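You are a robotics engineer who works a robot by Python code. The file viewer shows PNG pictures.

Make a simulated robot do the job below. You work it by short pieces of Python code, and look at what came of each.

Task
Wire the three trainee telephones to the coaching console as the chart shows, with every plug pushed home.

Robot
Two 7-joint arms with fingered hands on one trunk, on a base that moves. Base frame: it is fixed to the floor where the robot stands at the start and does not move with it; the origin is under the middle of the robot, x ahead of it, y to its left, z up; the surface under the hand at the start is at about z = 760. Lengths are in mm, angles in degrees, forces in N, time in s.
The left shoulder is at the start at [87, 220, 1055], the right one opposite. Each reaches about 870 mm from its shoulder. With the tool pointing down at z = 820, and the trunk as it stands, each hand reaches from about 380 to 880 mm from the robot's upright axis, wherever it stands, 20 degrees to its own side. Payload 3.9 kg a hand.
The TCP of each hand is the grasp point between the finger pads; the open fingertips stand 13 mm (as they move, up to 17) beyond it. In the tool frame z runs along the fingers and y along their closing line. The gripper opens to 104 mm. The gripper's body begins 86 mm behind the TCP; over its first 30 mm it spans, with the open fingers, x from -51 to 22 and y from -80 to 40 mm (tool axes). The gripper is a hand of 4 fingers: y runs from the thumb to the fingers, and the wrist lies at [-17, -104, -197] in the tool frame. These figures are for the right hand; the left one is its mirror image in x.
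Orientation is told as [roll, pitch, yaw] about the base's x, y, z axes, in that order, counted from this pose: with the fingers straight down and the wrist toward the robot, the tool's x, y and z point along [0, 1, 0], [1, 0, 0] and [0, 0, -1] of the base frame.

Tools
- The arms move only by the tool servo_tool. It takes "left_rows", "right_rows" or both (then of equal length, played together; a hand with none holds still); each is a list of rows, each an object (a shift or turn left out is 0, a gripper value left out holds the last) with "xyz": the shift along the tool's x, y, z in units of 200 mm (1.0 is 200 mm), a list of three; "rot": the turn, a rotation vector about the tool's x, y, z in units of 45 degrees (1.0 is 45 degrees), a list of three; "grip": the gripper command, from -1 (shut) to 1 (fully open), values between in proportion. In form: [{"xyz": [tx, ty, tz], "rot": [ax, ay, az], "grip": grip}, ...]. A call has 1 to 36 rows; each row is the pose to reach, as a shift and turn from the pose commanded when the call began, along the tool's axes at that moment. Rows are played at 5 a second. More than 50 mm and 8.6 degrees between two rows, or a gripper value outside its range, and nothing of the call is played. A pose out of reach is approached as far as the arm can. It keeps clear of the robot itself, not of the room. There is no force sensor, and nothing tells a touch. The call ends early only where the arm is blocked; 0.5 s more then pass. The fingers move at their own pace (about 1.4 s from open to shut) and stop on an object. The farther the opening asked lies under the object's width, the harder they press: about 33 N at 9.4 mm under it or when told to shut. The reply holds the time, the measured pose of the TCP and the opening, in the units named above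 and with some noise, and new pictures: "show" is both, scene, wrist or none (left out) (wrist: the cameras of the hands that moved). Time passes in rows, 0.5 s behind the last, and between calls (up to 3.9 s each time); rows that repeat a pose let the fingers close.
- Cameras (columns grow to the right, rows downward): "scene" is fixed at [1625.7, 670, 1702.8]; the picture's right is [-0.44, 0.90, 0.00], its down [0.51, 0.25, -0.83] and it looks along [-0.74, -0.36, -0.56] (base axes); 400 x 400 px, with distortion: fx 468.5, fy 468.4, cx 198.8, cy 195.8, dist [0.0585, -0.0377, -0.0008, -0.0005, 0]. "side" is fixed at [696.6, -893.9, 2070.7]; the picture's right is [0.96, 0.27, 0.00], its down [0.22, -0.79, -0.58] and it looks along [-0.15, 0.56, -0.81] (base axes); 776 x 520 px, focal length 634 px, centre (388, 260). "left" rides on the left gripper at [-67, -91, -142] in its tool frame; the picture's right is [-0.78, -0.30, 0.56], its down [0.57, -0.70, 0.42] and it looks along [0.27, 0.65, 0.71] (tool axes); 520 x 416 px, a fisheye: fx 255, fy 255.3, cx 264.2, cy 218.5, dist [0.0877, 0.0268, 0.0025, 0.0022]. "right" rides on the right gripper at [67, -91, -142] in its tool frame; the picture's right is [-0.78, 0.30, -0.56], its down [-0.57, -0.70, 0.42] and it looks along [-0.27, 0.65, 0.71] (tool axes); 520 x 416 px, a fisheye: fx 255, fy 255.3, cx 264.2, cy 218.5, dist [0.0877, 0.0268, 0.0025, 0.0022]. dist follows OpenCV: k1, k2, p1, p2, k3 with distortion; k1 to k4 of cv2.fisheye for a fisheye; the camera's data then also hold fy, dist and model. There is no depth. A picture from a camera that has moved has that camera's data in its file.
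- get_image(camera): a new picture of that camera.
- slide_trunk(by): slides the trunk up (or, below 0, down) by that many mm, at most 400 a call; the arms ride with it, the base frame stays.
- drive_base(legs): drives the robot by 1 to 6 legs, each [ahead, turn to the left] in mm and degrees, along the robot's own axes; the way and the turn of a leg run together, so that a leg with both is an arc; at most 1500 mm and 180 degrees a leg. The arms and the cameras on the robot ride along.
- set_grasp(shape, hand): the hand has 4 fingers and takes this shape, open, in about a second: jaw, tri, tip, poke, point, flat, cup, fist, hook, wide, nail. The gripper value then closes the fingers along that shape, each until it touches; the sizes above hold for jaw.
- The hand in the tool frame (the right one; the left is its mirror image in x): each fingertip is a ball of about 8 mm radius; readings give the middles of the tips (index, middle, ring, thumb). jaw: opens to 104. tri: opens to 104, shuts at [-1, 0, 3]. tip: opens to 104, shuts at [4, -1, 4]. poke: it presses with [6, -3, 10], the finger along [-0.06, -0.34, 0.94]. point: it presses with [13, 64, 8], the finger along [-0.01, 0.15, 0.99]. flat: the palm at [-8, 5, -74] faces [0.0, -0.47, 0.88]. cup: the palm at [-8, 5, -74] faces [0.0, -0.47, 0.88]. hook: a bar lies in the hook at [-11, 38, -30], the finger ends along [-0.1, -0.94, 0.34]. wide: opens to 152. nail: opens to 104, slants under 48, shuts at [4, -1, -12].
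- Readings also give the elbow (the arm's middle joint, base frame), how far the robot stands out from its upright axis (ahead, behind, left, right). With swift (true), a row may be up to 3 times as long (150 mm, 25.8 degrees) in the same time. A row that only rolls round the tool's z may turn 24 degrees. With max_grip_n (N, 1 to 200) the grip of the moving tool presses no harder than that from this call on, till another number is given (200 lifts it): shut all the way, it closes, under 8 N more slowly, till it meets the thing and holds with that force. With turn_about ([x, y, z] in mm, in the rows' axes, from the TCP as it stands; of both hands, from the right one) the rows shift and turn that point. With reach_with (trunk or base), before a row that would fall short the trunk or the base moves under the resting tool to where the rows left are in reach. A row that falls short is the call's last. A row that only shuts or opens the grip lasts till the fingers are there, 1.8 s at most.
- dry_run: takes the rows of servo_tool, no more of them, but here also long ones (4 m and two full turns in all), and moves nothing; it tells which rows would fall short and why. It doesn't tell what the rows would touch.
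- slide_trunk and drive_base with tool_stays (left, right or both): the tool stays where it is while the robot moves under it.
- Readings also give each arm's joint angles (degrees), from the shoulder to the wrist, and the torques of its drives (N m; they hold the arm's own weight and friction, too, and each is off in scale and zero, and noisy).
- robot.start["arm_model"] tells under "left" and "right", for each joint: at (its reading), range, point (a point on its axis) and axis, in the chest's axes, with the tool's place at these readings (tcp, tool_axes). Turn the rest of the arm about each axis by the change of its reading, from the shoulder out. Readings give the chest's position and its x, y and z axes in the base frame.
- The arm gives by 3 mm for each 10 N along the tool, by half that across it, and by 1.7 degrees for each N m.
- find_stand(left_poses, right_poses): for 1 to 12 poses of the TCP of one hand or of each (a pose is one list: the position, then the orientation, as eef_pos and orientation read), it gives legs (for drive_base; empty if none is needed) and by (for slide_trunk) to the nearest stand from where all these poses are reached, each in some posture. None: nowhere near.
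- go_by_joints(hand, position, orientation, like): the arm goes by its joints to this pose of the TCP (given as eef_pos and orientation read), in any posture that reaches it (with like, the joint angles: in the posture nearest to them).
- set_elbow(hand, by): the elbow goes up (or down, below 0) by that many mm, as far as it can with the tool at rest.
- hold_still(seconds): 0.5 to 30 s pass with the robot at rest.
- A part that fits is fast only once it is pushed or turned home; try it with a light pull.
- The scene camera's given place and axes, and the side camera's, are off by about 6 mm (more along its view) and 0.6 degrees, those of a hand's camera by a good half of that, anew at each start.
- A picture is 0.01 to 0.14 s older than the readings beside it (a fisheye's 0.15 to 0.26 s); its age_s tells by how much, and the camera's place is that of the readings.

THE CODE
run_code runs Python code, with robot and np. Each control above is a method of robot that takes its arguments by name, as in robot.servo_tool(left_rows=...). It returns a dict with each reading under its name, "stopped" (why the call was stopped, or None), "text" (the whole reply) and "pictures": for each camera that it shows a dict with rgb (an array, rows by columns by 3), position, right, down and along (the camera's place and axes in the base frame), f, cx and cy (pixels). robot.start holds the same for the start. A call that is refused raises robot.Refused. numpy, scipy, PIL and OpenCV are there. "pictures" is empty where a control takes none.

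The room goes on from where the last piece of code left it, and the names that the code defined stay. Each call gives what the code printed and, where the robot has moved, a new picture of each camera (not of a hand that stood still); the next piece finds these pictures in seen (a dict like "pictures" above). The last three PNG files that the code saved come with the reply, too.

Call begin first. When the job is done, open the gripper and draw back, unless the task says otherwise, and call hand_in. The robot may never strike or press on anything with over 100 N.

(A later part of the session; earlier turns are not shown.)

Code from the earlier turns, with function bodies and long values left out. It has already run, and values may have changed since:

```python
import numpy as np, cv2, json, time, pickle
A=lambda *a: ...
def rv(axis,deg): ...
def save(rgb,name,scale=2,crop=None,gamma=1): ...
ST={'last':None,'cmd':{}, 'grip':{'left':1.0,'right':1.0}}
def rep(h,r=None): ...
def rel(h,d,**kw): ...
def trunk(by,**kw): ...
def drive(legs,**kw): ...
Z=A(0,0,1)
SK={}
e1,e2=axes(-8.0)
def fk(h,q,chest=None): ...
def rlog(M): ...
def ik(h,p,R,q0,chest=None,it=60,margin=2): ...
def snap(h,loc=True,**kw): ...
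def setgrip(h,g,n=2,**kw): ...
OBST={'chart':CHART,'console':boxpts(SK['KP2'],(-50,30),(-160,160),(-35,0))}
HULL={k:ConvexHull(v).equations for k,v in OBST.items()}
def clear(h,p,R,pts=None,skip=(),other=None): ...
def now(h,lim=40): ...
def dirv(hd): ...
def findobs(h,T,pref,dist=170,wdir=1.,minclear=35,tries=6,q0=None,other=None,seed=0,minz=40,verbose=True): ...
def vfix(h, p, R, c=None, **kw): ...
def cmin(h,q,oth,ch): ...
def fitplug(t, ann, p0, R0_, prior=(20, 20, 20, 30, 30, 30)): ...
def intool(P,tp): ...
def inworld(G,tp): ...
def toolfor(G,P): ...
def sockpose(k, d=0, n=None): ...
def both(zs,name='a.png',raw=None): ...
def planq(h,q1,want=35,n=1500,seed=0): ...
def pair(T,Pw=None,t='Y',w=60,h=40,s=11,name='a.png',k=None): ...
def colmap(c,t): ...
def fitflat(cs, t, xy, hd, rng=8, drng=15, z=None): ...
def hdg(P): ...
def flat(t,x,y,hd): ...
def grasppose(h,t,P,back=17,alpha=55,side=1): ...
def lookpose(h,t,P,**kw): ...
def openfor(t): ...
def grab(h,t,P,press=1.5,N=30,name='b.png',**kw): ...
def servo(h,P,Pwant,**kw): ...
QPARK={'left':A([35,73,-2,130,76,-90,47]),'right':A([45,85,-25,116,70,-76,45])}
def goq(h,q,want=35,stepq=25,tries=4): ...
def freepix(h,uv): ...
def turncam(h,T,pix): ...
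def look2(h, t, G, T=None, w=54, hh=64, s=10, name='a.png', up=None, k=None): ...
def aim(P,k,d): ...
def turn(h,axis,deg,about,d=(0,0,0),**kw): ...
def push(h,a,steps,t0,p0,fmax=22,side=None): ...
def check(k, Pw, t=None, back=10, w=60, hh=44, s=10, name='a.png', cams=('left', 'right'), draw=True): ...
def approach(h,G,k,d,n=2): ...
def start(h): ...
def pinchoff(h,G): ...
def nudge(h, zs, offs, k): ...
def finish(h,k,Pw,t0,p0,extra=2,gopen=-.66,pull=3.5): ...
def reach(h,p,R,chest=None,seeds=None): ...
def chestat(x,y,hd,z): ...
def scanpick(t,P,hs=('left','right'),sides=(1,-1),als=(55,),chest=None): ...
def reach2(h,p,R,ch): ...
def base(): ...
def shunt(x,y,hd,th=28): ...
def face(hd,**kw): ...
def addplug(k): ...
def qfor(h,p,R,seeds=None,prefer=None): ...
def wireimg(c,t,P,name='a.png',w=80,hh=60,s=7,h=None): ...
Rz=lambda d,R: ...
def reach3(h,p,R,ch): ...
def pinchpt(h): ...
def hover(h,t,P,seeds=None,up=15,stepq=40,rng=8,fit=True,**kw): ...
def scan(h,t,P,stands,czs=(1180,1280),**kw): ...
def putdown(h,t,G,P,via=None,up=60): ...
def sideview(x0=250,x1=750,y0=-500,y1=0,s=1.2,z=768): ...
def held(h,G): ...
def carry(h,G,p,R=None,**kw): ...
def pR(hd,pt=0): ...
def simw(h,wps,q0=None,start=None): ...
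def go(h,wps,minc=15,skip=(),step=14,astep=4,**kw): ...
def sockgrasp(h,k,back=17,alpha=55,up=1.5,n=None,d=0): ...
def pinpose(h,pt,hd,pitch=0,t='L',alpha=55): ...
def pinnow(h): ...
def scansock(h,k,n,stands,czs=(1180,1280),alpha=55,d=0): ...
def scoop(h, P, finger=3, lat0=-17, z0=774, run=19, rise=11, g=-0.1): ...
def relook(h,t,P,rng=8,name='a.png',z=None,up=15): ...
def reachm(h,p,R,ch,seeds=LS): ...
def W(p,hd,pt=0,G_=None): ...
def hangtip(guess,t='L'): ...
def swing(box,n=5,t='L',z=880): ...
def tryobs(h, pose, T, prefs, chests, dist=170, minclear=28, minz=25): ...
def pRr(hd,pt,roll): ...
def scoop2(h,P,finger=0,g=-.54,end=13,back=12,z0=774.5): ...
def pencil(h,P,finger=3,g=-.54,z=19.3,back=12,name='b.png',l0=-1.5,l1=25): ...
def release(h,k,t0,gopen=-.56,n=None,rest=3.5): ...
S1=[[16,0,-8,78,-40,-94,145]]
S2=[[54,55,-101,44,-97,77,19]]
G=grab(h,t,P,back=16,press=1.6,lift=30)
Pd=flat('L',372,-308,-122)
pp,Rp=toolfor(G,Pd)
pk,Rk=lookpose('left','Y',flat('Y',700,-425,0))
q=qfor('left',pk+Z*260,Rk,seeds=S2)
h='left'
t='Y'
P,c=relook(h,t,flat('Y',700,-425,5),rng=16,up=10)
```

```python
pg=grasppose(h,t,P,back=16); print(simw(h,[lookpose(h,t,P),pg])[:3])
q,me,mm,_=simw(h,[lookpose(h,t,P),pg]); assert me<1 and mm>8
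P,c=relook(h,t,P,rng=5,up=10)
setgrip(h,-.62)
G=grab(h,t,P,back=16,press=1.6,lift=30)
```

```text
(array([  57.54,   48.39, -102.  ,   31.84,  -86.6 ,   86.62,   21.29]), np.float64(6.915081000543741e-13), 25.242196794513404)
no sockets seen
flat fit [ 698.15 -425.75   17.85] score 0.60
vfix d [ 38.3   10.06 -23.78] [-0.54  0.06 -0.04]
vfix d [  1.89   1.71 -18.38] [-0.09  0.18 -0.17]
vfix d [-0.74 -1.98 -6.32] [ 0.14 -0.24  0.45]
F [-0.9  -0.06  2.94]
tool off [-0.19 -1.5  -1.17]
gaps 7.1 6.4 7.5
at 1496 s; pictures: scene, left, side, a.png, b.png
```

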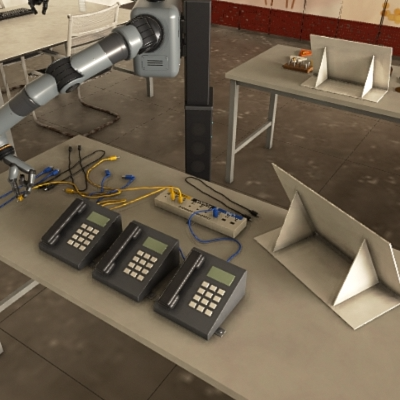

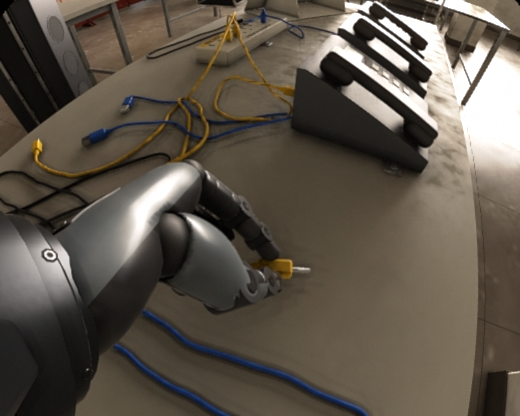

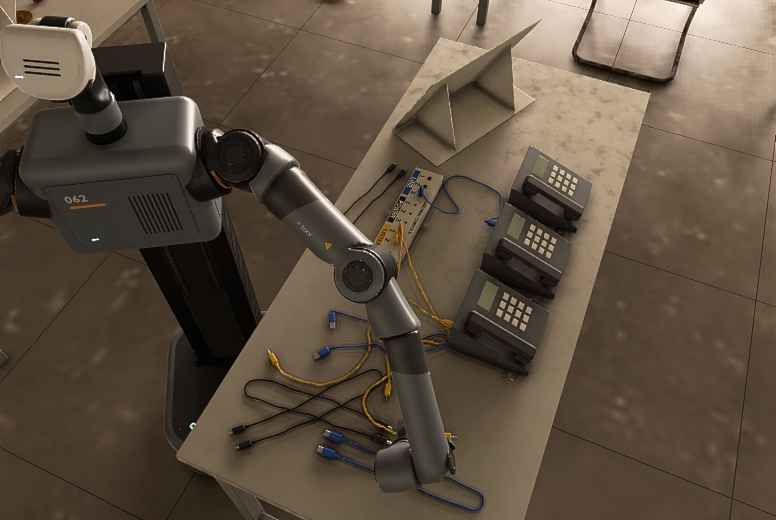

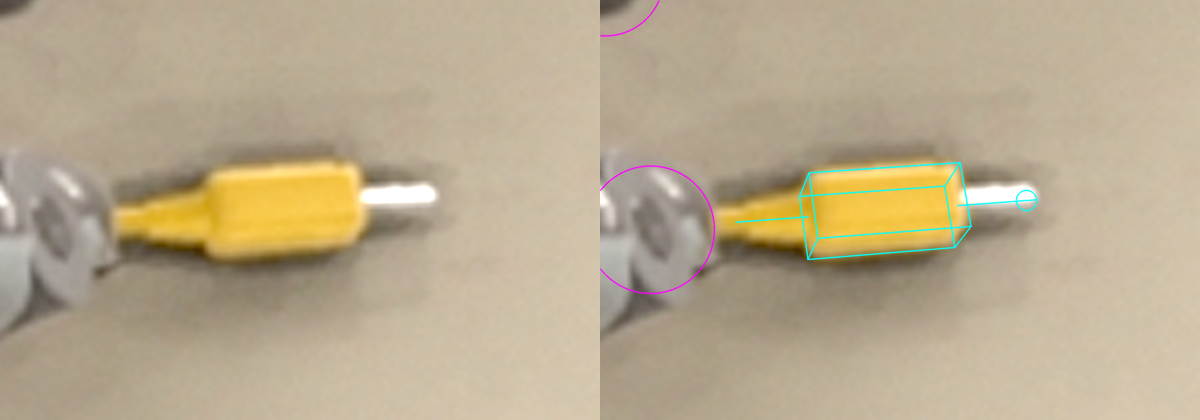

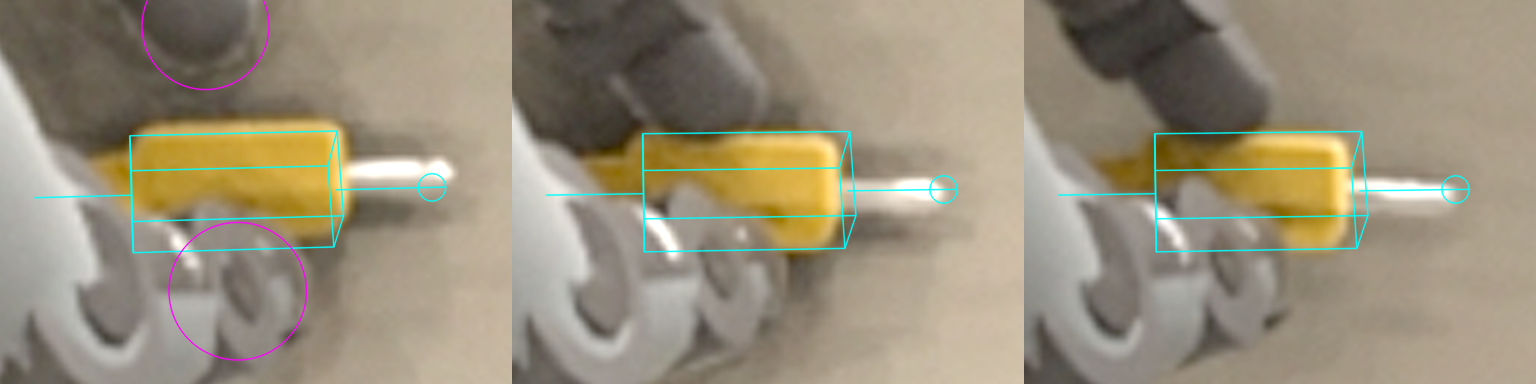

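```python
go(h,[W((680,-390,860),5),W((630,-300,940),-5)],step=18)
trunk(100)
go(h,[W((600,-200,1080),-8),W((600,-80,1080),-8)],step=18)
print(ST['last']['left_finger_gap'])
save(sideview(250,800,-550,100,1.5),'b.png',1)
```

```text
sim left err 0 margin 23 [  72.  103. -103.  114. -108.   92.   30.] {}
left t 1499.2 pos [ 608.5 -300.3  945.9] rpy [-34.3   8.3 101.6] gap 6.9 err [ 0.48 -0.21  3.03] [ 0.22 -0.14 -0.02] 
   q [  73.1  103.2 -103.9  113.5 -107.7   92.    29.8] elbow [ 519.1 -137.2 1325.9] stopped None
trunk [11.5, -216.6, 1345.5] None
sim left err 26 margin 2 [  29.  145.  -87.  138. -115.   58.   20.] {}
left hand would fall short: row 4 (row 4: joint 2 at its end (1 is at the shoulder); short by 8.0 mm and 0.0 degrees; another posture of the arm reaches the last pose; with reach_with the robot looks for a place from which the rows are in reach)
left fingertips at the last pose, as now bent (base frame): [[585.0, -68.0, 1084.0], [536.0, -82.0, 1125.0], [517.0, -87.0, 1121.0], [581.0, -90.0, 1084.0]]
Traceback (most recent call last):
  File "code214", line 3, in <module>
    go(h,[W((600,-200,1080),-8),W((600,-80,1080),-8)],step=18)
    ~~^^^^^^^^^^^^^^^^^^^^^^^^^^^^^^^^^^^^^^^^^^^^^^^^^^^^^^^^
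  File "code113", line 13, in go
    if bad or 'every row is in reach' not in r['text']: print(r['text'][:600]); raise RuntimeError('not played %s'%bad)
                                                                                ^^^^^^^^^^^^^^^^^^^^^^^^^^^^^^^^^^^^^^^
RuntimeError: not played {}
at 1501 s; pictures: scene, right, left, side
```

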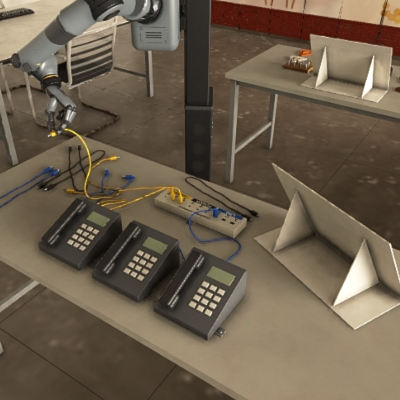

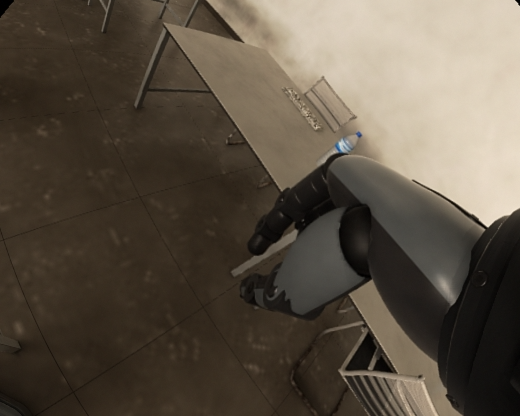

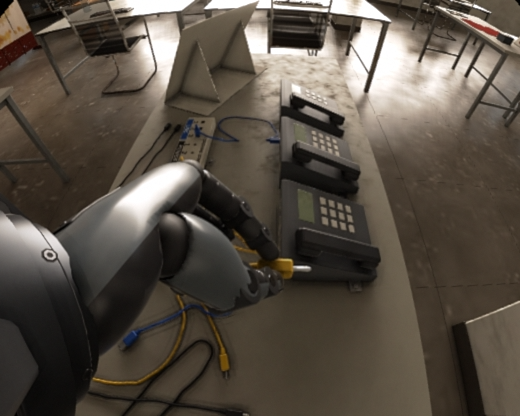

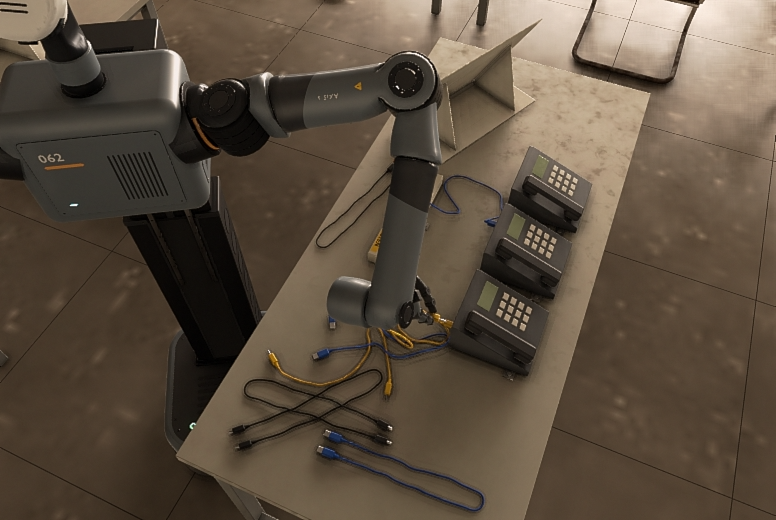

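```python
k='AY'
pAY=toolfor(G,sockpose(k,17))
keep=ST['last']
r=dict(keep); r['left_joint angles']=[75,60,-106,80,-123,72,0]; ST['last']=r
try:
    o=tryobs('left',pAY,SK[k]-e1*14,[(-.45,-.8,.35)],[(10,60,-17,1230),(10,130,-17,1230),(10,200,-17,1230),(10,130,-5,1230)])
finally: ST['last']=keep
```

```text
chest (10, 60, -17, 1230) worker err 0 margin 38 [  72.   60. -105.   80. -126.   71.    5.]
obs right cost 3.9 q [ 43.   2. -52.  64.  51. -55.  58.] cam [565.  50. 978.] d 312 dir [-0.44 -0.7   0.57] pix [133. 129.] {'phoneB': (33, 'hand4'), 'hsB': (47, 'hand4'), 'phoneC': (35, 'hand14'), 'plugKY2': (33, 'hand16'), 'plugKY1': (33, 'hand16'), 'plugBL': (42, 'hand0'), 'table': (29, 'hand11'), 'other': (38, 'hand18/hand17')}
chest (10, 130, -17, 1230) worker err 0 margin 40 [  75.   50. -106.   75. -122.   75.    7.]
obs right cost 3.9 q [ 52.  17. -65.  68.  74. -48.  47.] cam [559.  50. 978.] d 314 dir [-0.45 -0.69  0.56] pix [158. 110.] {'console': (48, 'hand6'), 'phoneB': (33, 'hand14'), 'hsB': (47, 'hand14'), 'phoneC': (33, 'hand14'), 'plugKY2': (33, 'hand16'), 'plugKY1': (33, 'hand6'), 'plugBL': (42, 'hand1'), 'table': (31, 'hand11'), 'other': (38, 'hand18/hand17')}
chest (10, 200, -17, 1230) worker err 0 margin 37 [  77.   39. -106.   67. -118.   78.    7.]
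obs right cost 3.5 q [ 48.  19. -57.  71.  22. -11. -11.] cam [560.  52. 960.] d 303 dir [-0.47 -0.71  0.53] pix [ 79. 107.] {'hsB': (33, 'hand5'), 'other': (38, 'hand18/hand17')}
chest (10, 130, -5, 1230) worker err 0 margin 41 [  78.   31. -106.   61. -121.   74.   -0.]
obs right cost 5.1 q [ 51.  31. -63.  72.  97. -51. -15.] cam [524.  27. 961.] d 339 dir [-0.52 -0.71  0.47] pix [314. 119.] {'console': (48, 'hand5'), 'phoneB': (32, 'hand14'), 'hsB': (38, 'hand17'), 'phoneC': (37, 'hand16'), 'hsC': (38, 'hand17'), 'plugKY2': (38, 'hand6'), 'plugKY1': (33, 'hand5'), 'plugBL': (33, 'hand9'), 'table': (46, 'hand6')}
at 1501 s; pictures: none, as the robot has not moved
```

```python
drive([[-385,0]]); print(base()); rep('left'); now('left'); now('right')
face(-8,tool_stays='left'); print(base()); rep('left')
save(sideview(250,800,-550,100,1.5),'b.png',1)
```

```text
base [-144.0, 133.5, -65.7] None
[-144.   133.5  -65.7]
left t 1504.0 pos [ 454.4   46.5 1043.5] rpy [-34.1   8.2 101.7] gap 7.4 err [0. 0. 0.] [0. 0. 0.] 
   q [  78.3  103.1 -109.5  113.5 -107.5   91.6   29.9] elbow [ 365.5  212.9 1428.7] stopped None
left clear {}
right clear {}
base [-147.2, 128.7, -7.1] None
[-147.2  128.7   -7.1]
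left t 1513.2 pos [ 455.1   65.2 1044.3] rpy [-34.1   8.3 103. ] gap 6.3 err [0. 0. 0.] [0. 0. 0.] 
   q [  90.5   12.9  -95.1   57.4 -110.7   98.4    6.7] elbow [ 251.7  255.9 1347.8] stopped None
at 1513 s; pictures: scene, right, left, side, b.png
```

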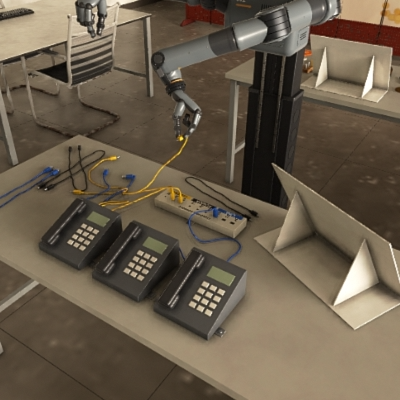

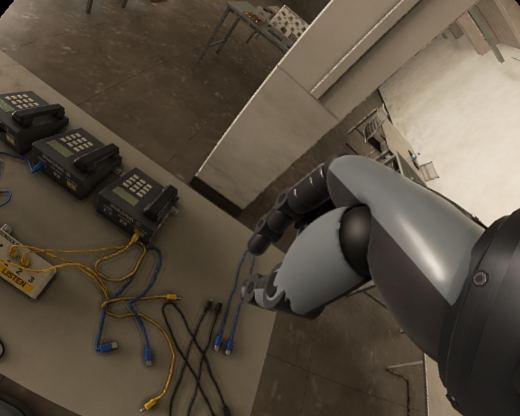

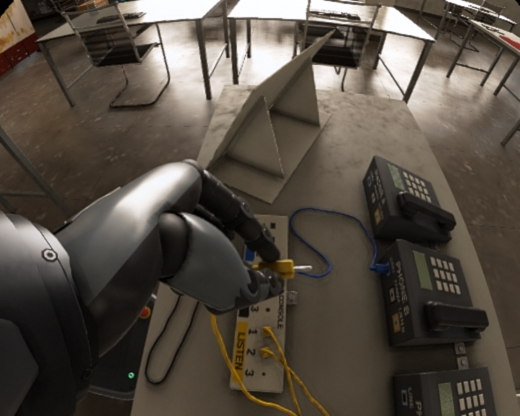

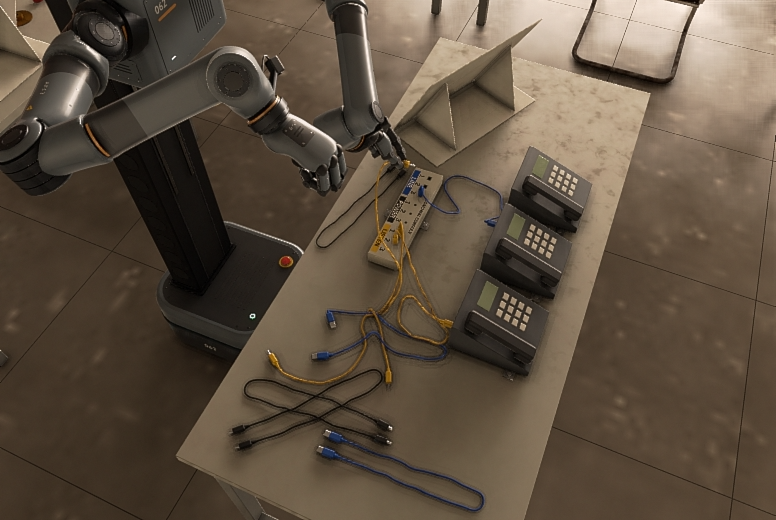

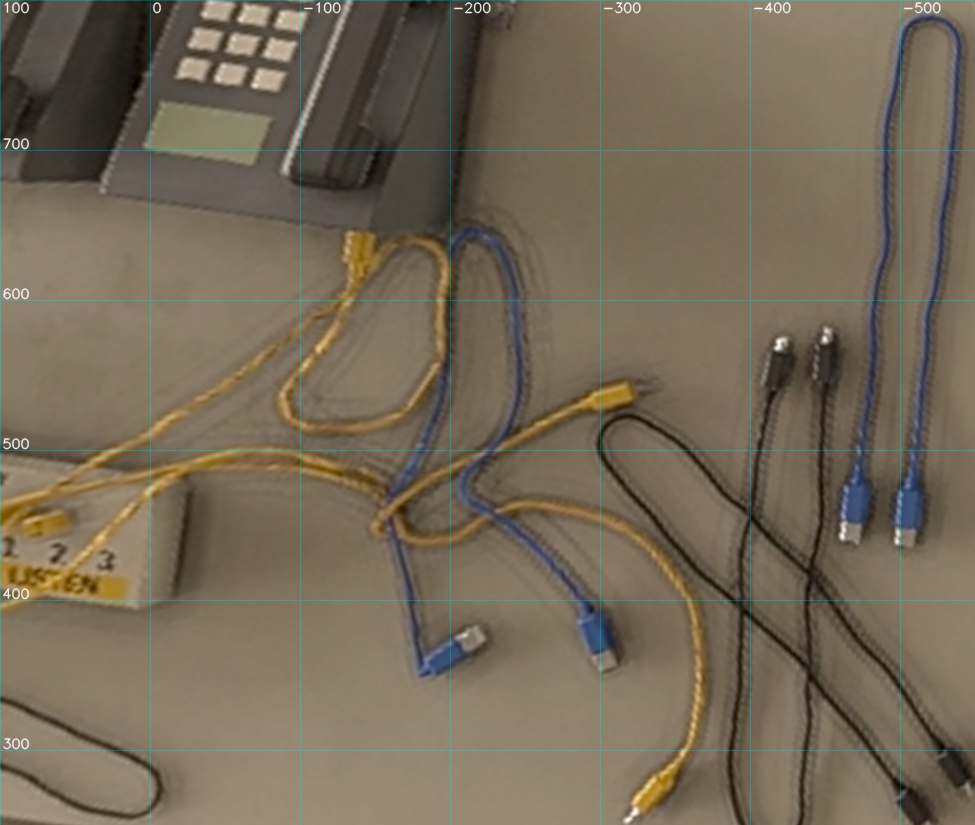

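```python
drive([[155,0]]); face(-17,tool_stays='left'); print(base())
go(h,[W((620,110,980),-8)],step=18)
trunk(1250-ST['last']['chest position'][2],tool_stays='left')
Pn=held(h,G); print(Pn[0],hdg(Pn))
q=findobs('right',Pn[0]+Pn[1][:,0]*0,(-.1,-1,-.05),dist=160,minclear=30,minz=40,wdir=2)
```

```text
base [8.4, 113.4, -6.4] None
base [8.2, 112.5, -17.1] None
[  8.2 112.5 -17.1]
sim left err 0 margin 21 [  90.   35. -111.   82. -107.   86.   19.] {}
left t 1519.2 pos [597.5 109.9 981.7] rpy [-34.1   8.5  98.7] gap 6.4 err [-0.54 -1.16 -1.17] [-0.01  0.02  0.05] 
   q [  83.4   37.3 -102.3   82.4 -114.5   91.4   17.5] elbow [ 447.7  292.5 1347.7] stopped None
trunk [7.4, 114.1, 1251.4] None
[620.76 110.3  979.12] -7.852744163939502
obs right cost 0.5 q [ 38.  15. -38.  63.  95. -63.  67.] cam [602. -91. 973.] d 202 dir [-0.09 -1.   -0.03] pix [ 73. 275.] {'plugKY2': (35, 'hand15'), 'plugCY': (42, 'hand15'), 'plugKY1': (35, 'hand12')}
at 1521 s; pictures: scene, right, left, side
```

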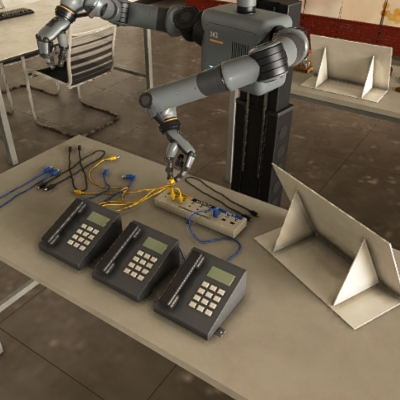

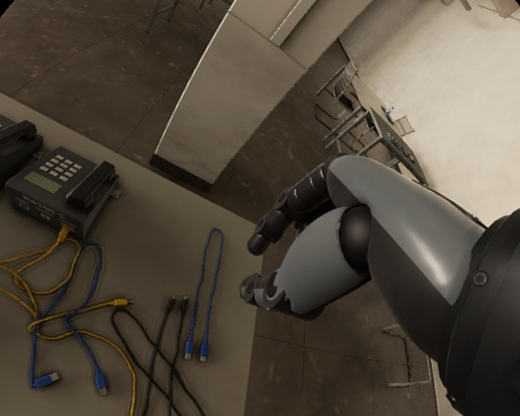

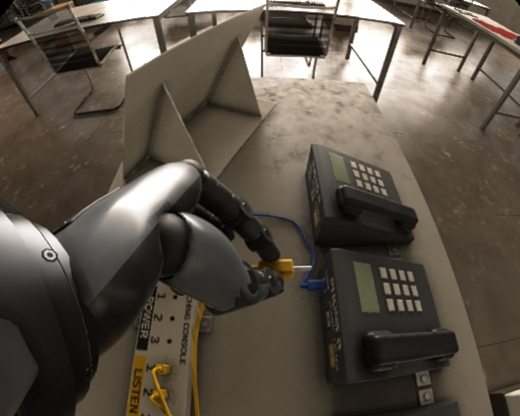

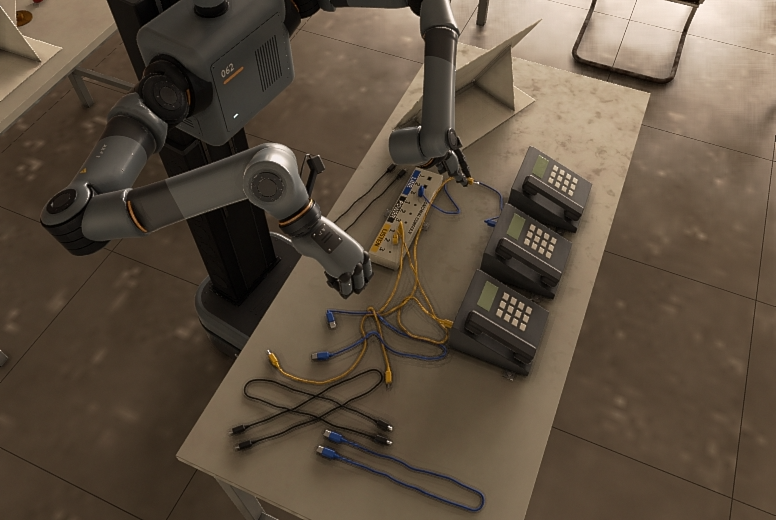

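```python
from scipy.spatial import ConvexHull
def addobs(name,pts,r=8):
    pts=np.vstack([A(p)+r*A(d) for p in pts for d in [(1,0,0),(-1,0,0),(0,1,0),(0,-1,0),(0,0,1),(0,0,-1)]])
    OBST[name]=pts; HULL[name]=ConvexHull(pts).equations
def delobs(name): OBST.pop(name,None); HULL.pop(name,None)
print(type(HULL['chart']),np.shape(HULL['chart']),list(HULL))
addobs('cordA',[(450,-155,770),(520,-110,790),(510,0,850),(520,80,930),(560,110,975),(480,-60,830)])
addobs('cordlow',[(470,50,850),(620,-150,810),(430,-160,810),(640,-200,810),(470,50,770),(620,-150,770),(430,-160,770),(640,-200,770)],2)
for pref in [(-.1,-1,.05),(.3,-1,.2),(-.2,-1,.35)]:
    q=findobs('right',Pn[0],pref,dist=160,minclear=30,minz=50,wdir=2)
```

```text
<class 'numpy.ndarray'> (8, 4) ['chart', 'console', 'phoneA', 'hsA', 'phoneB', 'hsB', 'phoneC', 'hsC', 'plugKY2', 'plugCY', 'plugKY1', 'plugBL', 'plugKL3']
obs right cost 0.7 q [ 69.  20. -87.  53.  31.  36.  -6.] cam [602. -50. 987.] d 162 dir [-0.11 -0.99  0.05] pix [184.  75.] {'other': (40, 'hand14/hand18')}
obs right cost 1.1 q [ 64.  12. -45.  40.  88. -94.  85.] cam [ 688. -102. 1037.] d 230 dir [ 0.29 -0.92  0.25] pix [ 73. 345.] {'phoneC': (35, 'hand4'), 'hsC': (35, 'hand14'), 'cordA': (35, 'hand0')}
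obs right cost 0.7 q [ 52.  19. -41.  61.  76. -52.  -0.] cam [ 574.  -85. 1056.] d 215 dir [-0.22 -0.91  0.36] pix [ 73. 116.] {'phoneB': (40, 'hand0'), 'hsB': (35, 'hand1'), 'phoneC': (35, 'hand5'), 'hsC': (49, 'hand13')}
at 1521 s; pictures: none, as the robot has not moved
```

```python
q=A([69,20,-87,53,31,36,-6.])
goq('right',q,want=30)
zo,zw,P,tp=look2(h,t,G)
```

```text
goq vias 0 clear 29
right t 1527.5 pos [ 731.5   73.  1026.5] rpy [-65.1 -28.9 105.1] gap 15.2 err [ 0.73 -0.59  0.62] [-0.03 -0.11  0.06] 
   q [ 68.9  20.  -86.6  53.1  30.2  35.9  -5.7] elbow [ 285.6 -215.7 1157.3] stopped None
right clear {}
loc left ['KP2', 'KP3'] shift [ 0.5  -1.49 -0.55] [-0.15  0.05 -0.06] rms 0.03
no sockets seen
pred right {'tip': [453.0, 320.0], 'base': [330.0, 320.0], 'rear': [76.0, 319.0], 'boot': [-23.0, 319.0]}
pred left {'tip': [449.0, 327.0], 'base': [329.0, 322.0], 'rear': [74.0, 311.0], 'boot': [-28.0, 306.0]}
at 1528 s; pictures: scene, right, side, a.png
```

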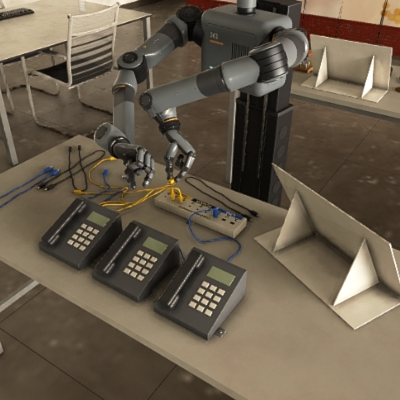

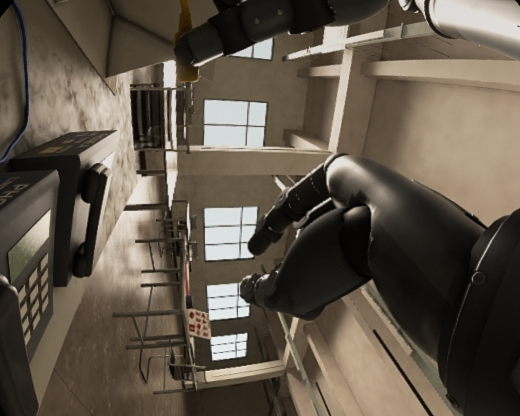

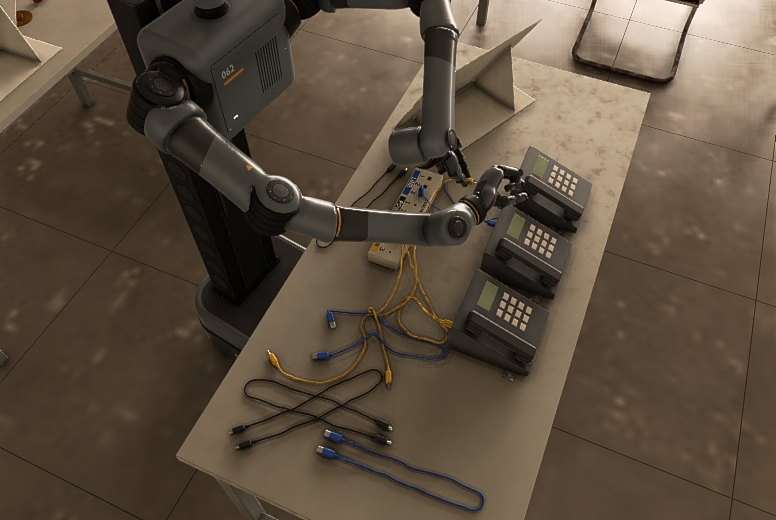

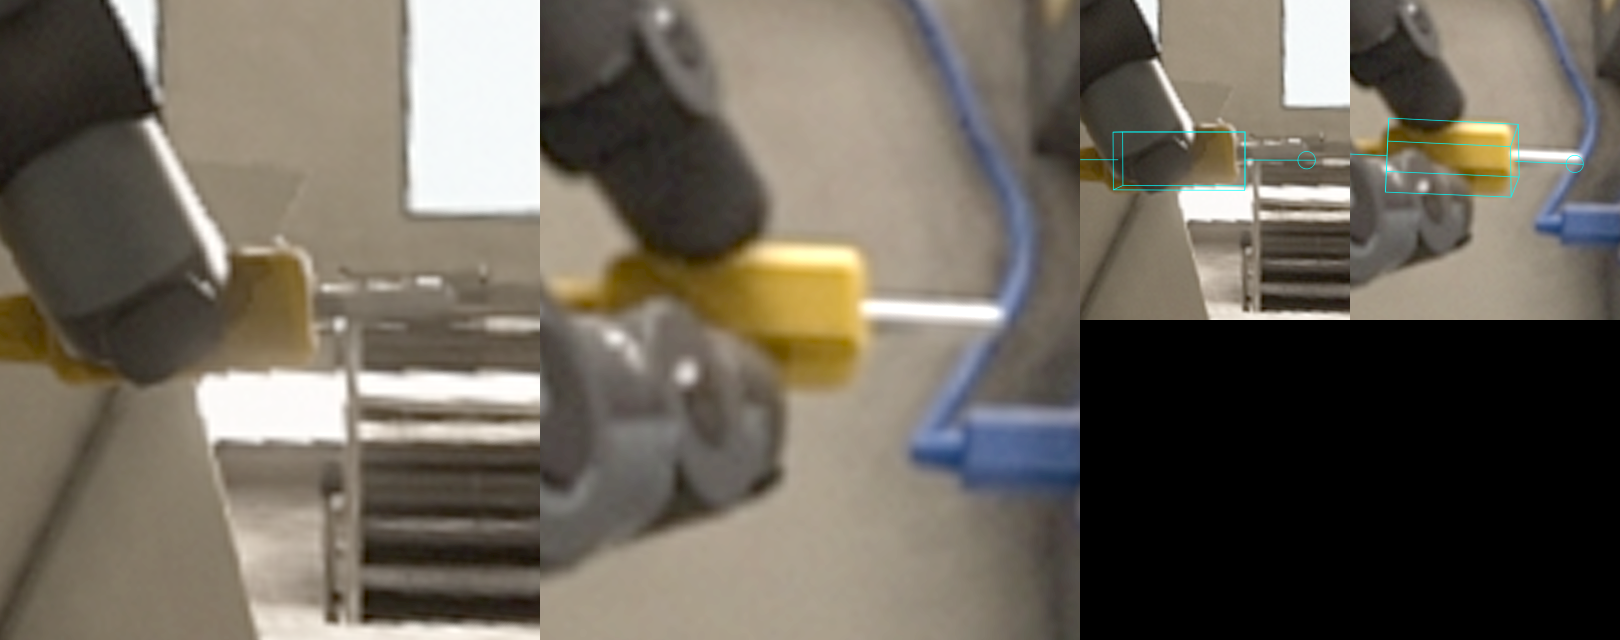

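```python
P1=fitplug(t,[(zo,'tip',455,296),(zo,'base',313,305),(zo,'rear',60,323),(zw,'tip',462,319),(zw,'base',326,313),(zw,'rear',72,305)],*P,prior=(3,4,4,.5,10,10))
G=intool(P1,tp)
rel('right',A(-30,-110,110),step=25,quiet=True)
delobs('cordA')
Pk=sockpose(k,35)
go(h,[W((640,200,930),-8),W((665,250,860),-8),toolfor(G,Pk)],step=14,skip=('cordlow',))
print(ST['last']['left_finger_gap'])
addobs('cordA',[(450,-155,775),(520,-110,790),(520,0,790),(570,150,800),(600,260,800),(640,270,800)],10)
qs=[findobs('right',SK[k]-e1*14,pref,dist=170,minclear=25,minz=40,wdir=1.3) for pref in [(-.45,-.8,.35),(-.2,-.9,.4),(-.8,-.5,.35)]]
```

```text
fit dx [-0.52  0.09  1.6   0.   -4.15 -0.93] res mm [-0.8 -0.1  1.1 -0.1  1.2 -0.2 -1.3 -0.   0.   0.2 -0.3  0.2]
sim left err 0 margin 22 [  74.   50. -108.   74. -119.   73.    4.] {'chart': (14, 'fore'), 'plugKL3': (16, 'hand15')}
every row is in reach
left fingertips at the last pose, as now bent (base frame): [[666.0, 279.0, 802.0], [620.0, 266.0, 847.0], [601.0, 260.0, 844.0], [663.0, 257.0, 802.0]]
Traceback (most recent call last):
  File "code220", line 6, in <module>
    go(h,[W((640,200,930),-8),W((665,250,860),-8),toolfor(G,Pk)],step=14,skip=('cordlow',))
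    ~~^^^^^^^^^^^^^^^^^^^^^^^^^^^^^^^^^^^^^^^^^^^^^^^^^^^^^^^^^^^^^^^^^^^^^^^^^^^^^^^^^^^^^
  File "code113", line 13, in go
    if bad or 'every row is in reach' not in r['text']: print(r['text'][:600]); raise RuntimeError('not played %s'%bad)
                                                                                ^^^^^^^^^^^^^^^^^^^^^^^^^^^^^^^^^^^^^^^
RuntimeError: not played {'chart': (14, 'fore')}
at 1530 s; pictures: scene, right, side
```

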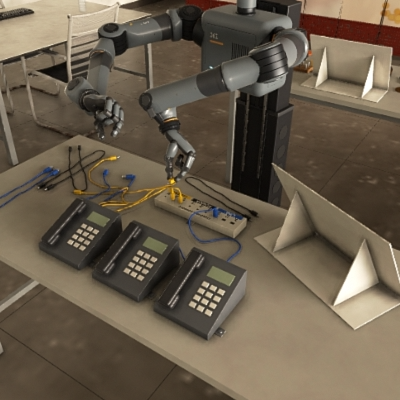

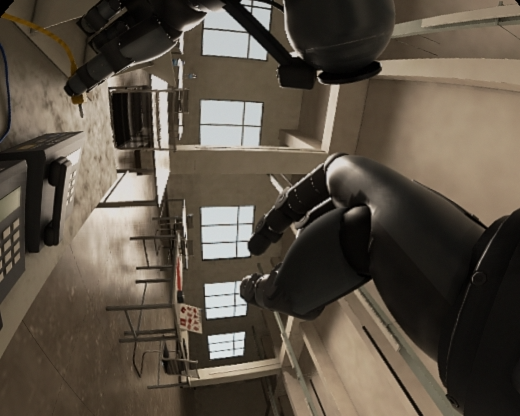

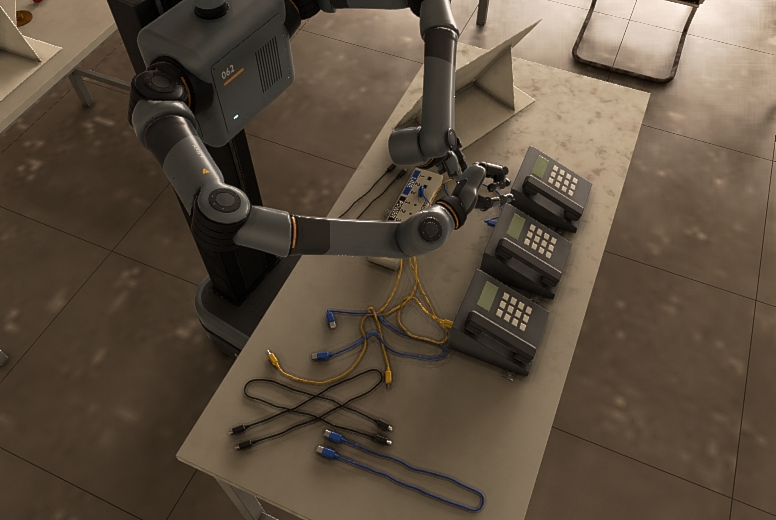

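```python
def simat(h,poses,chs,q0=None):
    keep=ST['last']
    try:
        r=dict(keep); r['chest position']=[chs[0],chs[1],chs[3]]; r['chest axes']=rv(Z,chs[2]).T.tolist(); ST['last']=r
        q=A(q0 if q0 is not None else keep[h+'_joint angles'])
        for p,R in poses:
            q,e,m,pts=ik(h,p,R,q,it=60); cl=clear(h,p,R,pts)
            print(chs,'err %.0f m %.0f'%(e,m),np.round(q),'elbow',np.round(pts[3]),{k_:v for k_,v in cl.items() if v[0]<45 and k_ not in('other','cordlow','cordA')})
    finally: ST['last']=keep
for chs in [(8,113,-17,1250),(8,113,-17,1330),(8,113,-17,1380),(8,113,-30,1330),(8,30,-17,1330)]:
    simat(h,[toolfor(G,sockpose(k,35)),toolfor(G,sockpose(k,0))],chs)
```

```text
(8, 113, -17, 1250) err 0 m 41 [  72.   51. -106.   74. -121.   74.    4.] elbow [ 434.  373. 1220.] {'chart': (11, 'fore'), 'console': (42, 'hand13'), 'phoneA': (40, 'hand5'), 'plugKL3': (16, 'hand15')}
(8, 113, -17, 1250) err 0 m 42 [  71.   47. -104.   65. -119.   73.   -2.] elbow [ 437.  357. 1210.] {'chart': (-1, 'fore'), 'phoneA': (5, 'hand5'), 'hsA': (25, 'hand6'), 'phoneB': (31, 'hand7'), 'plugKL3': (40, 'hand16')}
(8, 113, -17, 1330) err 0 m 41 [  63.   40. -105.   58. -123.   68.    3.] elbow [ 426.  341. 1240.] {'chart': (15, 'fore'), 'console': (42, 'hand13'), 'phoneA': (40, 'hand5'), 'plugKL3': (16, 'hand15')}
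(8, 113, -17, 1330) err 0 m 43 [  62.   35. -103.   46. -121.   66.   -4.] elbow [ 423.  320. 1228.] {'chart': (7, 'fore'), 'phoneA': (5, 'hand5'), 'hsA': (25, 'hand6'), 'phoneB': (31, 'hand7'), 'plugKL3': (40, 'hand16')}
(8, 113, -17, 1380) err 0 m 40 [  57.   31. -104.   43. -124.   63.    0.] elbow [ 410.  313. 1248.] {'chart': (21, 'fore'), 'console': (42, 'hand13'), 'phoneA': (40, 'hand5'), 'plugKL3': (16, 'hand15')}
(8, 113, -17, 1380) err 0 m 25 [  56.   24.  -99.   27. -123.   60.  -10.] elbow [ 399.  282. 1230.] {'chart': (42, 'fore'), 'phoneA': (5, 'hand5'), 'hsA': (25, 'hand6'), 'phoneB': (31, 'hand7'), 'plugKL3': (40, 'hand16')}
(8, 113, -30, 1330) err 0 m 40 [  57.   58. -104.   71. -124.   67.   11.] elbow [ 463.  335. 1260.] {'chart': (24, 'fore'), 'console': (42, 'hand13'), 'phoneA': (40, 'hand5'), 'plugKL3': (16, 'hand15')}
(8, 113, -30, 1330) err 0 m 42 [  57.   55. -102.   62. -122.   65.    4.] elbow [ 463.  322. 1250.] {'chart': (23, 'fore'), 'phoneA': (5, 'hand5'), 'hsA': (25, 'hand6'), 'phoneB': (31, 'hand7'), 'plugKL3': (40, 'hand16')}
(8, 30, -17, 1330) err 0 m 38 [  61.   51. -105.   63. -126.   63.    2.] elbow [ 416.  311. 1253.] {'chart': (19, 'fore'), 'console': (42, 'hand13'), 'phoneA': (40, 'hand5'), 'plugKL3': (16, 'hand15')}
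(8, 30, -17, 1330) err 0 m 40 [  60.   46. -103.   53. -124.   61.   -6.] elbow [ 418.  292. 1240.] {'chart': (30, 'fore'), 'phoneA': (5, 'hand5'), 'hsA': (25, 'hand6'), 'phoneB': (31, 'hand7'), 'plugKL3': (40, 'hand16')}
at 1530 s; pictures: none, as the robot has not moved
```

```python
def nullscan(h,pose,chs,q0,dirs=(1,-1),n=14,st=7):
    keep=ST['last']; out=[]
    try:
        r=dict(keep); r['chest position']=[chs[0],chs[1],chs[3]]; r['chest axes']=rv(Z,chs[2]).T.tolist(); ST['last']=r
        qb,e,m,pts=ik(h,*pose,q0,it=60)
        for s in dirs:
            q=qb.copy(); prev=None
            for i in range(n):
                p,R,pts,axs=fk(h,q); J=np.vstack([np.cross(axs,p-pts[:7]).T/1000,A(axs).T]); v=np.linalg.svd(J)[2][-1]
                v=v*np.sign(v[2])*s if prev is None else v*np.sign(v@prev); prev=v
                q,e,m,pts=ik(h,*pose,q+v*st/np.abs(v).max(),it=30)
                if e>1 or m<5: break
                cl=clear(h,*pose,pts); out.append((s*(i+1),q.copy(),m,pts[3].copy(),cl['chart'][0],cl['table'][0]))
    finally: ST['last']=keep
    for o in sorted(out,key=lambda o:o[0])[::2]: print(o[0],np.round(o[1]),'m %.0f'%o[2],np.round(o[3]),'chart',o[4])
    return out
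for chs in [(8,113,-17,1250),(8,113,-17,1330)]:
    print(chs); o=nullscan(h,toolfor(G,sockpose(k,0)),chs,ST['last']['left_joint angles'])
```

```text
(8, 113, -17, 1250)
-14 [  73.   46. -107.   64. -117.   71.   -2.] m 40 [ 439.  352. 1216.] chart -2
-12 [  73.   46. -107.   64. -117.   71.   -2.] m 40 [ 439.  352. 1216.] chart -2
-10 [  73.   46. -107.   64. -117.   71.   -2.] m 40 [ 439.  352. 1216.] chart -2
-8 [  73.   46. -107.   64. -117.   71.   -2.] m 40 [ 439.  352. 1216.] chart -2
-6 [  73.   46. -107.   64. -117.   71.   -2.] m 40 [ 439.  352. 1216.] chart -2
-4 [  73.   46. -107.   64. -117.   71.   -2.] m 40 [ 439.  352. 1216.] chart -2
-2 [  73.   46. -107.   64. -117.   71.   -2.] m 40 [ 439.  352. 1215.] chart -2
1 [  70.   47. -101.   65. -121.   74.   -3.] m 41 [ 435.  361. 1206.] chart 0
3 [  69.   48. -100.   65. -122.   74.   -3.] m 41 [ 434.  363. 1203.] chart 0
5 [  69.   48.  -99.   65. -122.   74.   -3.] m 41 [ 434.  364. 1202.] chart 0
7 [  69.   48.  -99.   65. -122.   74.   -3.] m 41 [ 434.  364. 1202.] chart 0
9 [  69.   48.  -99.   65. -122.   74.   -3.] m 41 [ 434.  364. 1202.] chart 0
11 [  69.   48.  -99.   65. -122.   74.   -3.] m 41 [ 434.  364. 1202.] chart 0
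13 [  69.   48.  -99.   65. -122.   74.   -3.] m 41 [ 434.  364. 1202.] chart 0
(8, 113, -17, 1330)
-14 [  64.   35. -106.   46. -119.   65.   -4.] m 41 [ 425.  316. 1231.] chart 9
-12 [  64.   35. -106.   46. -119.   65.   -4.] m 41 [ 425.  316. 1231.] chart 9
-10 [  64.   35. -106.   46. -119.   65.   -4.] m 41 [ 425.  316. 1231.] chart 9
-8 [  64.   35. -106.   46. -119.   65.   -4.] m 41 [ 425.  316. 1231.] chart 9
-6 [  64.   35. -106.   46. -119.   65.   -4.] m 41 [ 425.  316. 1231.] chart 9
-4 [  64.   35. -106.   46. -119.   65.   -4.] m 41 [ 425.  316. 1231.] chart 9
-2 [  64.   35. -106.   46. -119.   65.   -4.] m 41 [ 425.  317. 1231.] chart 9
1 [  61.   36. -100.   47. -123.   66.   -5.] m 41 [ 422.  323. 1225.] chart 5
3 [  61.   36.  -99.   47. -124.   67.   -5.] m 40 [ 421.  325. 1224.] chart 5
5 [  61.   36.  -99.   47. -124.   67.   -5.] m 40 [ 421.  325. 1224.] chart 5
7 [  61.   36.  -99.   47. -124.   67.   -5.] m 40 [ 421.  325. 1224.] chart 5
9 [  61.   36.  -99.   47. -124.   67.   -5.] m 40 [ 421.  325. 1224.] chart 5
11 [  61.   36.  -99.   47. -124.   67.   -5.] m 40 [ 421.  325. 1224.] chart 5
13 [  61.   36.  -99.   47. -124.   67.   -5.] m 40 [ 421.  325. 1224.] chart 5
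at 1530 s; pictures: none, as the robot has not moved
```

```python
LIM={h_:A(robot.start['arm_model'][h_]['range']) for h_ in ('left','right')}
def ikp(h,p,R,q,it=12):
    q=A(q).copy()
    for i in range(it):
        pp,RR,pts,axs=fk(h,q); e=np.r_[(p-pp)/300,rlog(R@RR.T)]
        J=np.vstack([np.cross(axs,pp-pts[:7]).T/300,A(axs).T])
        if np.linalg.norm(e)<1e-5: break
        d=J.T@np.linalg.solve(J@J.T+1e-4*np.eye(6),e); q+=np.degrees(d)*min(1,.3/np.abs(d).max())
    return q,np.linalg.norm(e)*300,np.min(np.r_[q-LIM[h][:,0],LIM[h][:,1]-q]),pts,J
def nullscan(h,pose,chs,q0,n=24,st=7,show=3):
    keep=ST['last']; out=[]
    try:
        if chs is not None:
            r=dict(keep); r['chest position']=[chs[0],chs[1],chs[3]]; r['chest axes']=rv(Z,chs[2]).T.tolist(); ST['last']=r
        qb,e,m,pts=ik(h,*pose,q0,it=60)
        for s in (1,-1):
            q,e,m,pts,J=ikp(h,*pose,qb); prev=None
            for i in range(n):
                v=np.linalg.svd(J)[2][-1]; v=v*np.sign(v[2])*s if prev is None else v*np.sign(v@prev); prev=v
                q,e,m,pts,J=ikp(h,*pose,q+v*st/np.abs(v).max())
                if e>1 or m<4: break
                cl=clear(h,*pose,pts); out.append((s*(i+1),q.copy(),m,pts[3].copy(),cl['chart'][0],cl['table'][0]))
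    finally: ST['last']=keep
    out.sort(key=lambda o:o[0])
    for o in out[::show]: print(o[0],np.round(o[1]),'m %.0f'%o[2],np.round(o[3]),'chart',o[4])
    return out
for chs in [(8,113,-17,1250),(8,113,-17,1330)]:
    print(chs); o=nullscan(h,toolfor(G,sockpose(k,0)),chs,ST['last']['left_joint angles'])
print('S1'); o=nullscan(h,toolfor(G,sockpose(k,0)),(8,113,-17,1250),S1[0])
```

```text
(8, 113, -17, 1250)
-5 [  88.   36. -139.   63.  -92.   57.    2.] m 8 [ 448.  289. 1258.] chart 22
-2 [  79.   43. -118.   64. -109.   67.    0.] m 29 [ 444.  333. 1232.] chart 12
2 [  64.   49.  -90.   66. -129.   78.   -5.] m 35 [ 426.  376. 1186.] chart 3
5 [  51.   48.  -69.   68. -143.   85.  -12.] m 21 [ 406.  395. 1146.] chart -14
8 [  40.   44.  -48.   70. -158.   90.  -20.] m 6 [ 378.  401. 1101.] chart -12
(8, 113, -17, 1330)
-5 [  74.   27. -138.   44.  -90.   54.   -1.] m 9 [ 434.  271. 1258.] chart 32
-2 [  68.   33. -117.   45. -109.   61.   -2.] m 30 [ 430.  302. 1242.] chart 18
2 [  57.   37.  -89.   48. -132.   70.   -7.] m 32 [ 414.  336. 1211.] chart 5
5 [  47.   37.  -68.   50. -149.   75.  -13.] m 15 [ 395.  353. 1182.] chart 10
S1
-6 [ 28.  33. -45.  75.   8. -94. 167.] m 5 [ 332.  381. 1041.] chart 6
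-3 [ 22.  19. -26.  71. -13. -92. 153.] m 19 [ 296.  334. 1004.] chart 53
1 [ 21.  -1.   1.  66. -41. -84. 139.] m 22 [265. 253. 990.] chart 75
4 [ 26. -14.  22.  64. -60. -74. 132.] m 9 [ 256.  196. 1004.] chart 89
at 1530 s; pictures: none, as the robot has not moved
```

```python
def simat(h,poses,chs,q0=None,pr=True):
    keep=ST['last']; res=[]
    try:
        r=dict(keep); r['chest position']=[chs[0],chs[1],chs[3]]; r['chest axes']=rv(Z,chs[2]).T.tolist(); ST['last']=r
        q=A(q0 if q0 is not None else keep[h+'_joint angles'])
        for p,R in poses:
            q,e,m,pts=ik(h,p,R,q,it=50); cl=clear(h,p,R,pts); res.append((int(e),int(m),cl['chart'][0]))
    finally: ST['last']=keep
    if pr: print(chs,res,np.round(q))
    return res,q
ps=[toolfor(G,sockpose(k,35)),toolfor(G,sockpose(k,-5))]
for chs in [(8,113,-30,1400),(8,113,-40,1400),(8,113,-40,1440),(8,113,-50,1400),(8,30,-17,1370),(8,30,-30,1370),(8,30,-30,1400),(8,-40,-17,1330),(8,-40,-30,1350),(8,30,-45,1380)]:
    simat(h,ps,chs)
print(OBST['chart'])
```

```text
(8, 113, -30, 1400) [(0, 40, 32), (0, 36, 22)] [  49.   41. -100.   38. -121.   57.   -1.]
(8, 113, -40, 1400) [(0, 40, 43), (0, 43, 40)] [  43.   54.  -99.   49. -120.   56.    5.]
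(8, 113, -40, 1440) [(0, 42, 41), (0, 30, 47)] [  39.   44.  -96.   32. -119.   51.   -0.]
(8, 113, -50, 1400) [(0, 41, 56), (0, 44, 54)] [  35.   65.  -96.   55. -119.   52.   10.]
(8, 30, -17, 1370) [(0, 37, 38), (0, 35, 54)] [  55.   37. -101.   38. -123.   56.  -10.]
(8, 30, -30, 1370) [(0, 36, 28), (0, 40, 31)] [  49.   56. -100.   53. -123.   55.   -0.]
(8, 30, -30, 1400) [(0, 37, 35), (0, 40, 52)] [  46.   50. -100.   43. -122.   51.   -2.]
(8, -40, -17, 1330) [(0, 36, 50), (0, 39, 60)] [  57.   52. -101.   52. -124.   55.  -10.]
(8, -40, -30, 1350) [(0, 35, 48), (0, 39, 58)] [  46.   66.  -99.   58. -125.   50.   -3.]
(8, 30, -45, 1380) [(0, 37, 71), (0, 42, 76)] [  35.   70.  -96.   59. -122.   49.    7.]
[[ 686.79  709.37 1028.37]
 [ 457.94  364.57 1028.37]
 [ 567.89  795.12  764.  ]
 [ 335.42  444.24  764.  ]
 [ 497.3   337.05  763.  ]
 [ 724.2   693.44  763.  ]]
at 1530 s; pictures: none, as the robot has not moved
```

```python
addobs('cordA',[(450,-155,775),(520,-110,790),(520,0,790),(570,150,800),(600,260,800),(640,270,800)],10)
o=tryobs('left',toolfor(G,sockpose(k,17)),SK[k]-e1*14,[(-.4,-.85,.35)],[(8,113,-17,1380),(8,30,-17,1360),(8,-40,-17,1330),(8,30,-5,1330)],minclear=25,minz=35)
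for chs in [(8,30,-5,1330),(8,-20,-5,1300),(8,30,-17,1360)]: simat(h,[toolfor(G,sockpose(k,25)),toolfor(G,sockpose(k,-5))],chs)
```

```text
chest (8, 113, -17, 1380) worker err 0 margin 34 [  57.   28. -102.   36. -123.   61.   -5.]
obs right cost 6.7 q [ 26.  -2. -32.  66.  66. -81. 107.] cam [ 570.    7. 1010.] d 359 dir [-0.37 -0.72  0.58] pix [ 71. 116.] {'plugKY2': (30, 'hand4'), 'plugKY1': (30, 'hand3'), 'plugKL3': (40, 'hand1'), 'cordlow': (41, 'hand4'), 'other': (34, 'hand6/hand17')}
chest (8, 30, -17, 1360) worker err 0 margin 39 [  57.   43. -104.   50. -125.   58.   -3.]
obs right cost 6.1 q [ 49.  -6. -61.  37.  17.  -2. -10.] cam [542.  -5. 984.] d 364 dir [-0.44 -0.75  0.5 ] pix [119. 106.] {'hsB': (30, 'hand5')}
chest (8, -40, -17, 1330) worker err 0 margin 38 [  57.   56. -103.   59. -126.   56.   -5.]
obs right cost 6.0 q [ 57.  -7. -81.  37.  35.  28. -21.] cam [540. -25. 960.] d 370 dir [-0.44 -0.79  0.43] pix [ 73. 187.] {'other': (35, 'hand3/hand17')}
chest (8, 30, -5, 1330) worker err 0 margin 40 [  64.   29. -104.   42. -124.   61.  -11.]
obs right cost 4.0 q [ 52.  13. -78.  46.  41.  31. -10.] cam [564.   0. 942.] d 332 dir [-0.41 -0.8   0.43] pix [ 71. 210.] {'hsB': (40, 'hand5'), 'other': (33, 'hand2/hand19')}
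(8, 30, -5, 1330) [(0, 39, 47), (0, 29, 63)] [  63.   24. -100.   31. -123.   59.  -18.]
(8, -20, -5, 1300) [(0, 39, 51), (0, 41, 61)] [  65.   36. -102.   44. -123.   59.  -17.]
(8, 30, -17, 1360) [(0, 38, 36), (0, 39, 46)] [  56.   40. -102.   42. -123.   57.   -9.]
at 1530 s; pictures: none, as the robot has not moved
```

```python
def shunt2(x,y,hd,h1,h2,stay='left'):
    bx,by,bh=base(); L=np.linalg.solve(np.array([dirv(h1)[:2],dirv(h2)[:2]]).T,A(x-bx,y-by)); print('legs',L)
    face(h1,tool_stays=stay); drive([[float(L[0]),0]]); face(h2,tool_stays=stay)
    bx,by,bh=base(); l=float(A(x-bx,y-by)@dirv(bh)[:2]); l=min(l,(x+1-bx)/dirv(bh)[0]); drive([[l,0]]); face(hd,tool_stays=stay); print(base())
addobs('cordA',[(450,-155,770),(520,-110,790),(510,0,850),(520,80,930),(560,110,975),(480,-60,830)])
goq('right',QPARK['right'])
trunk(80,tool_stays='left')
shunt2(8,30,-5,2,-32)
rep('left'); print(held(h,G)[0])
save(sideview(250,800,-550,100,1.5),'b.png',1)
```

```text
goq vias 0 clear 35
right t 1537.0 pos [ 483.9 -373.4 1200.7] rpy [ -0.5  -3.8 -19.4] gap 15.2 err [-1.64 -0.5  -0.09] [-0.19  0.08  0.2 ] 
   q [ 43.8  83.9 -23.7 116.   69.  -76.7  44.5] elbow [  45.2 -414.3 1265.7] stopped None
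right clear {}
trunk [9.3, 113.6, 1327.2] None
legs [-125.31  147.43]
base [8.5, 114.4, 1.7] None
base [-116.9, 113.1, 1.9] None
base [-115.4, 113.5, -31.8] None
base [9.0, 34.3, -31.8] None
base [7.0, 35.8, -4.8] None
[ 7.  35.8 -4.8]
left t 1556.7 pos [598.   34.8 981.1] rpy [-33.9   8.2  99.2] gap 5.9 err [0. 0. 0.] [0. 0. 0.] 
   q [  85.9   21.1  -99.1   70.1 -115.8   92.     9.1] elbow [ 404.1  218.4 1323.8] stopped None
[619.46  34.11 979.72]
at 1557 s; pictures: scene, right, left, side, b.png
```

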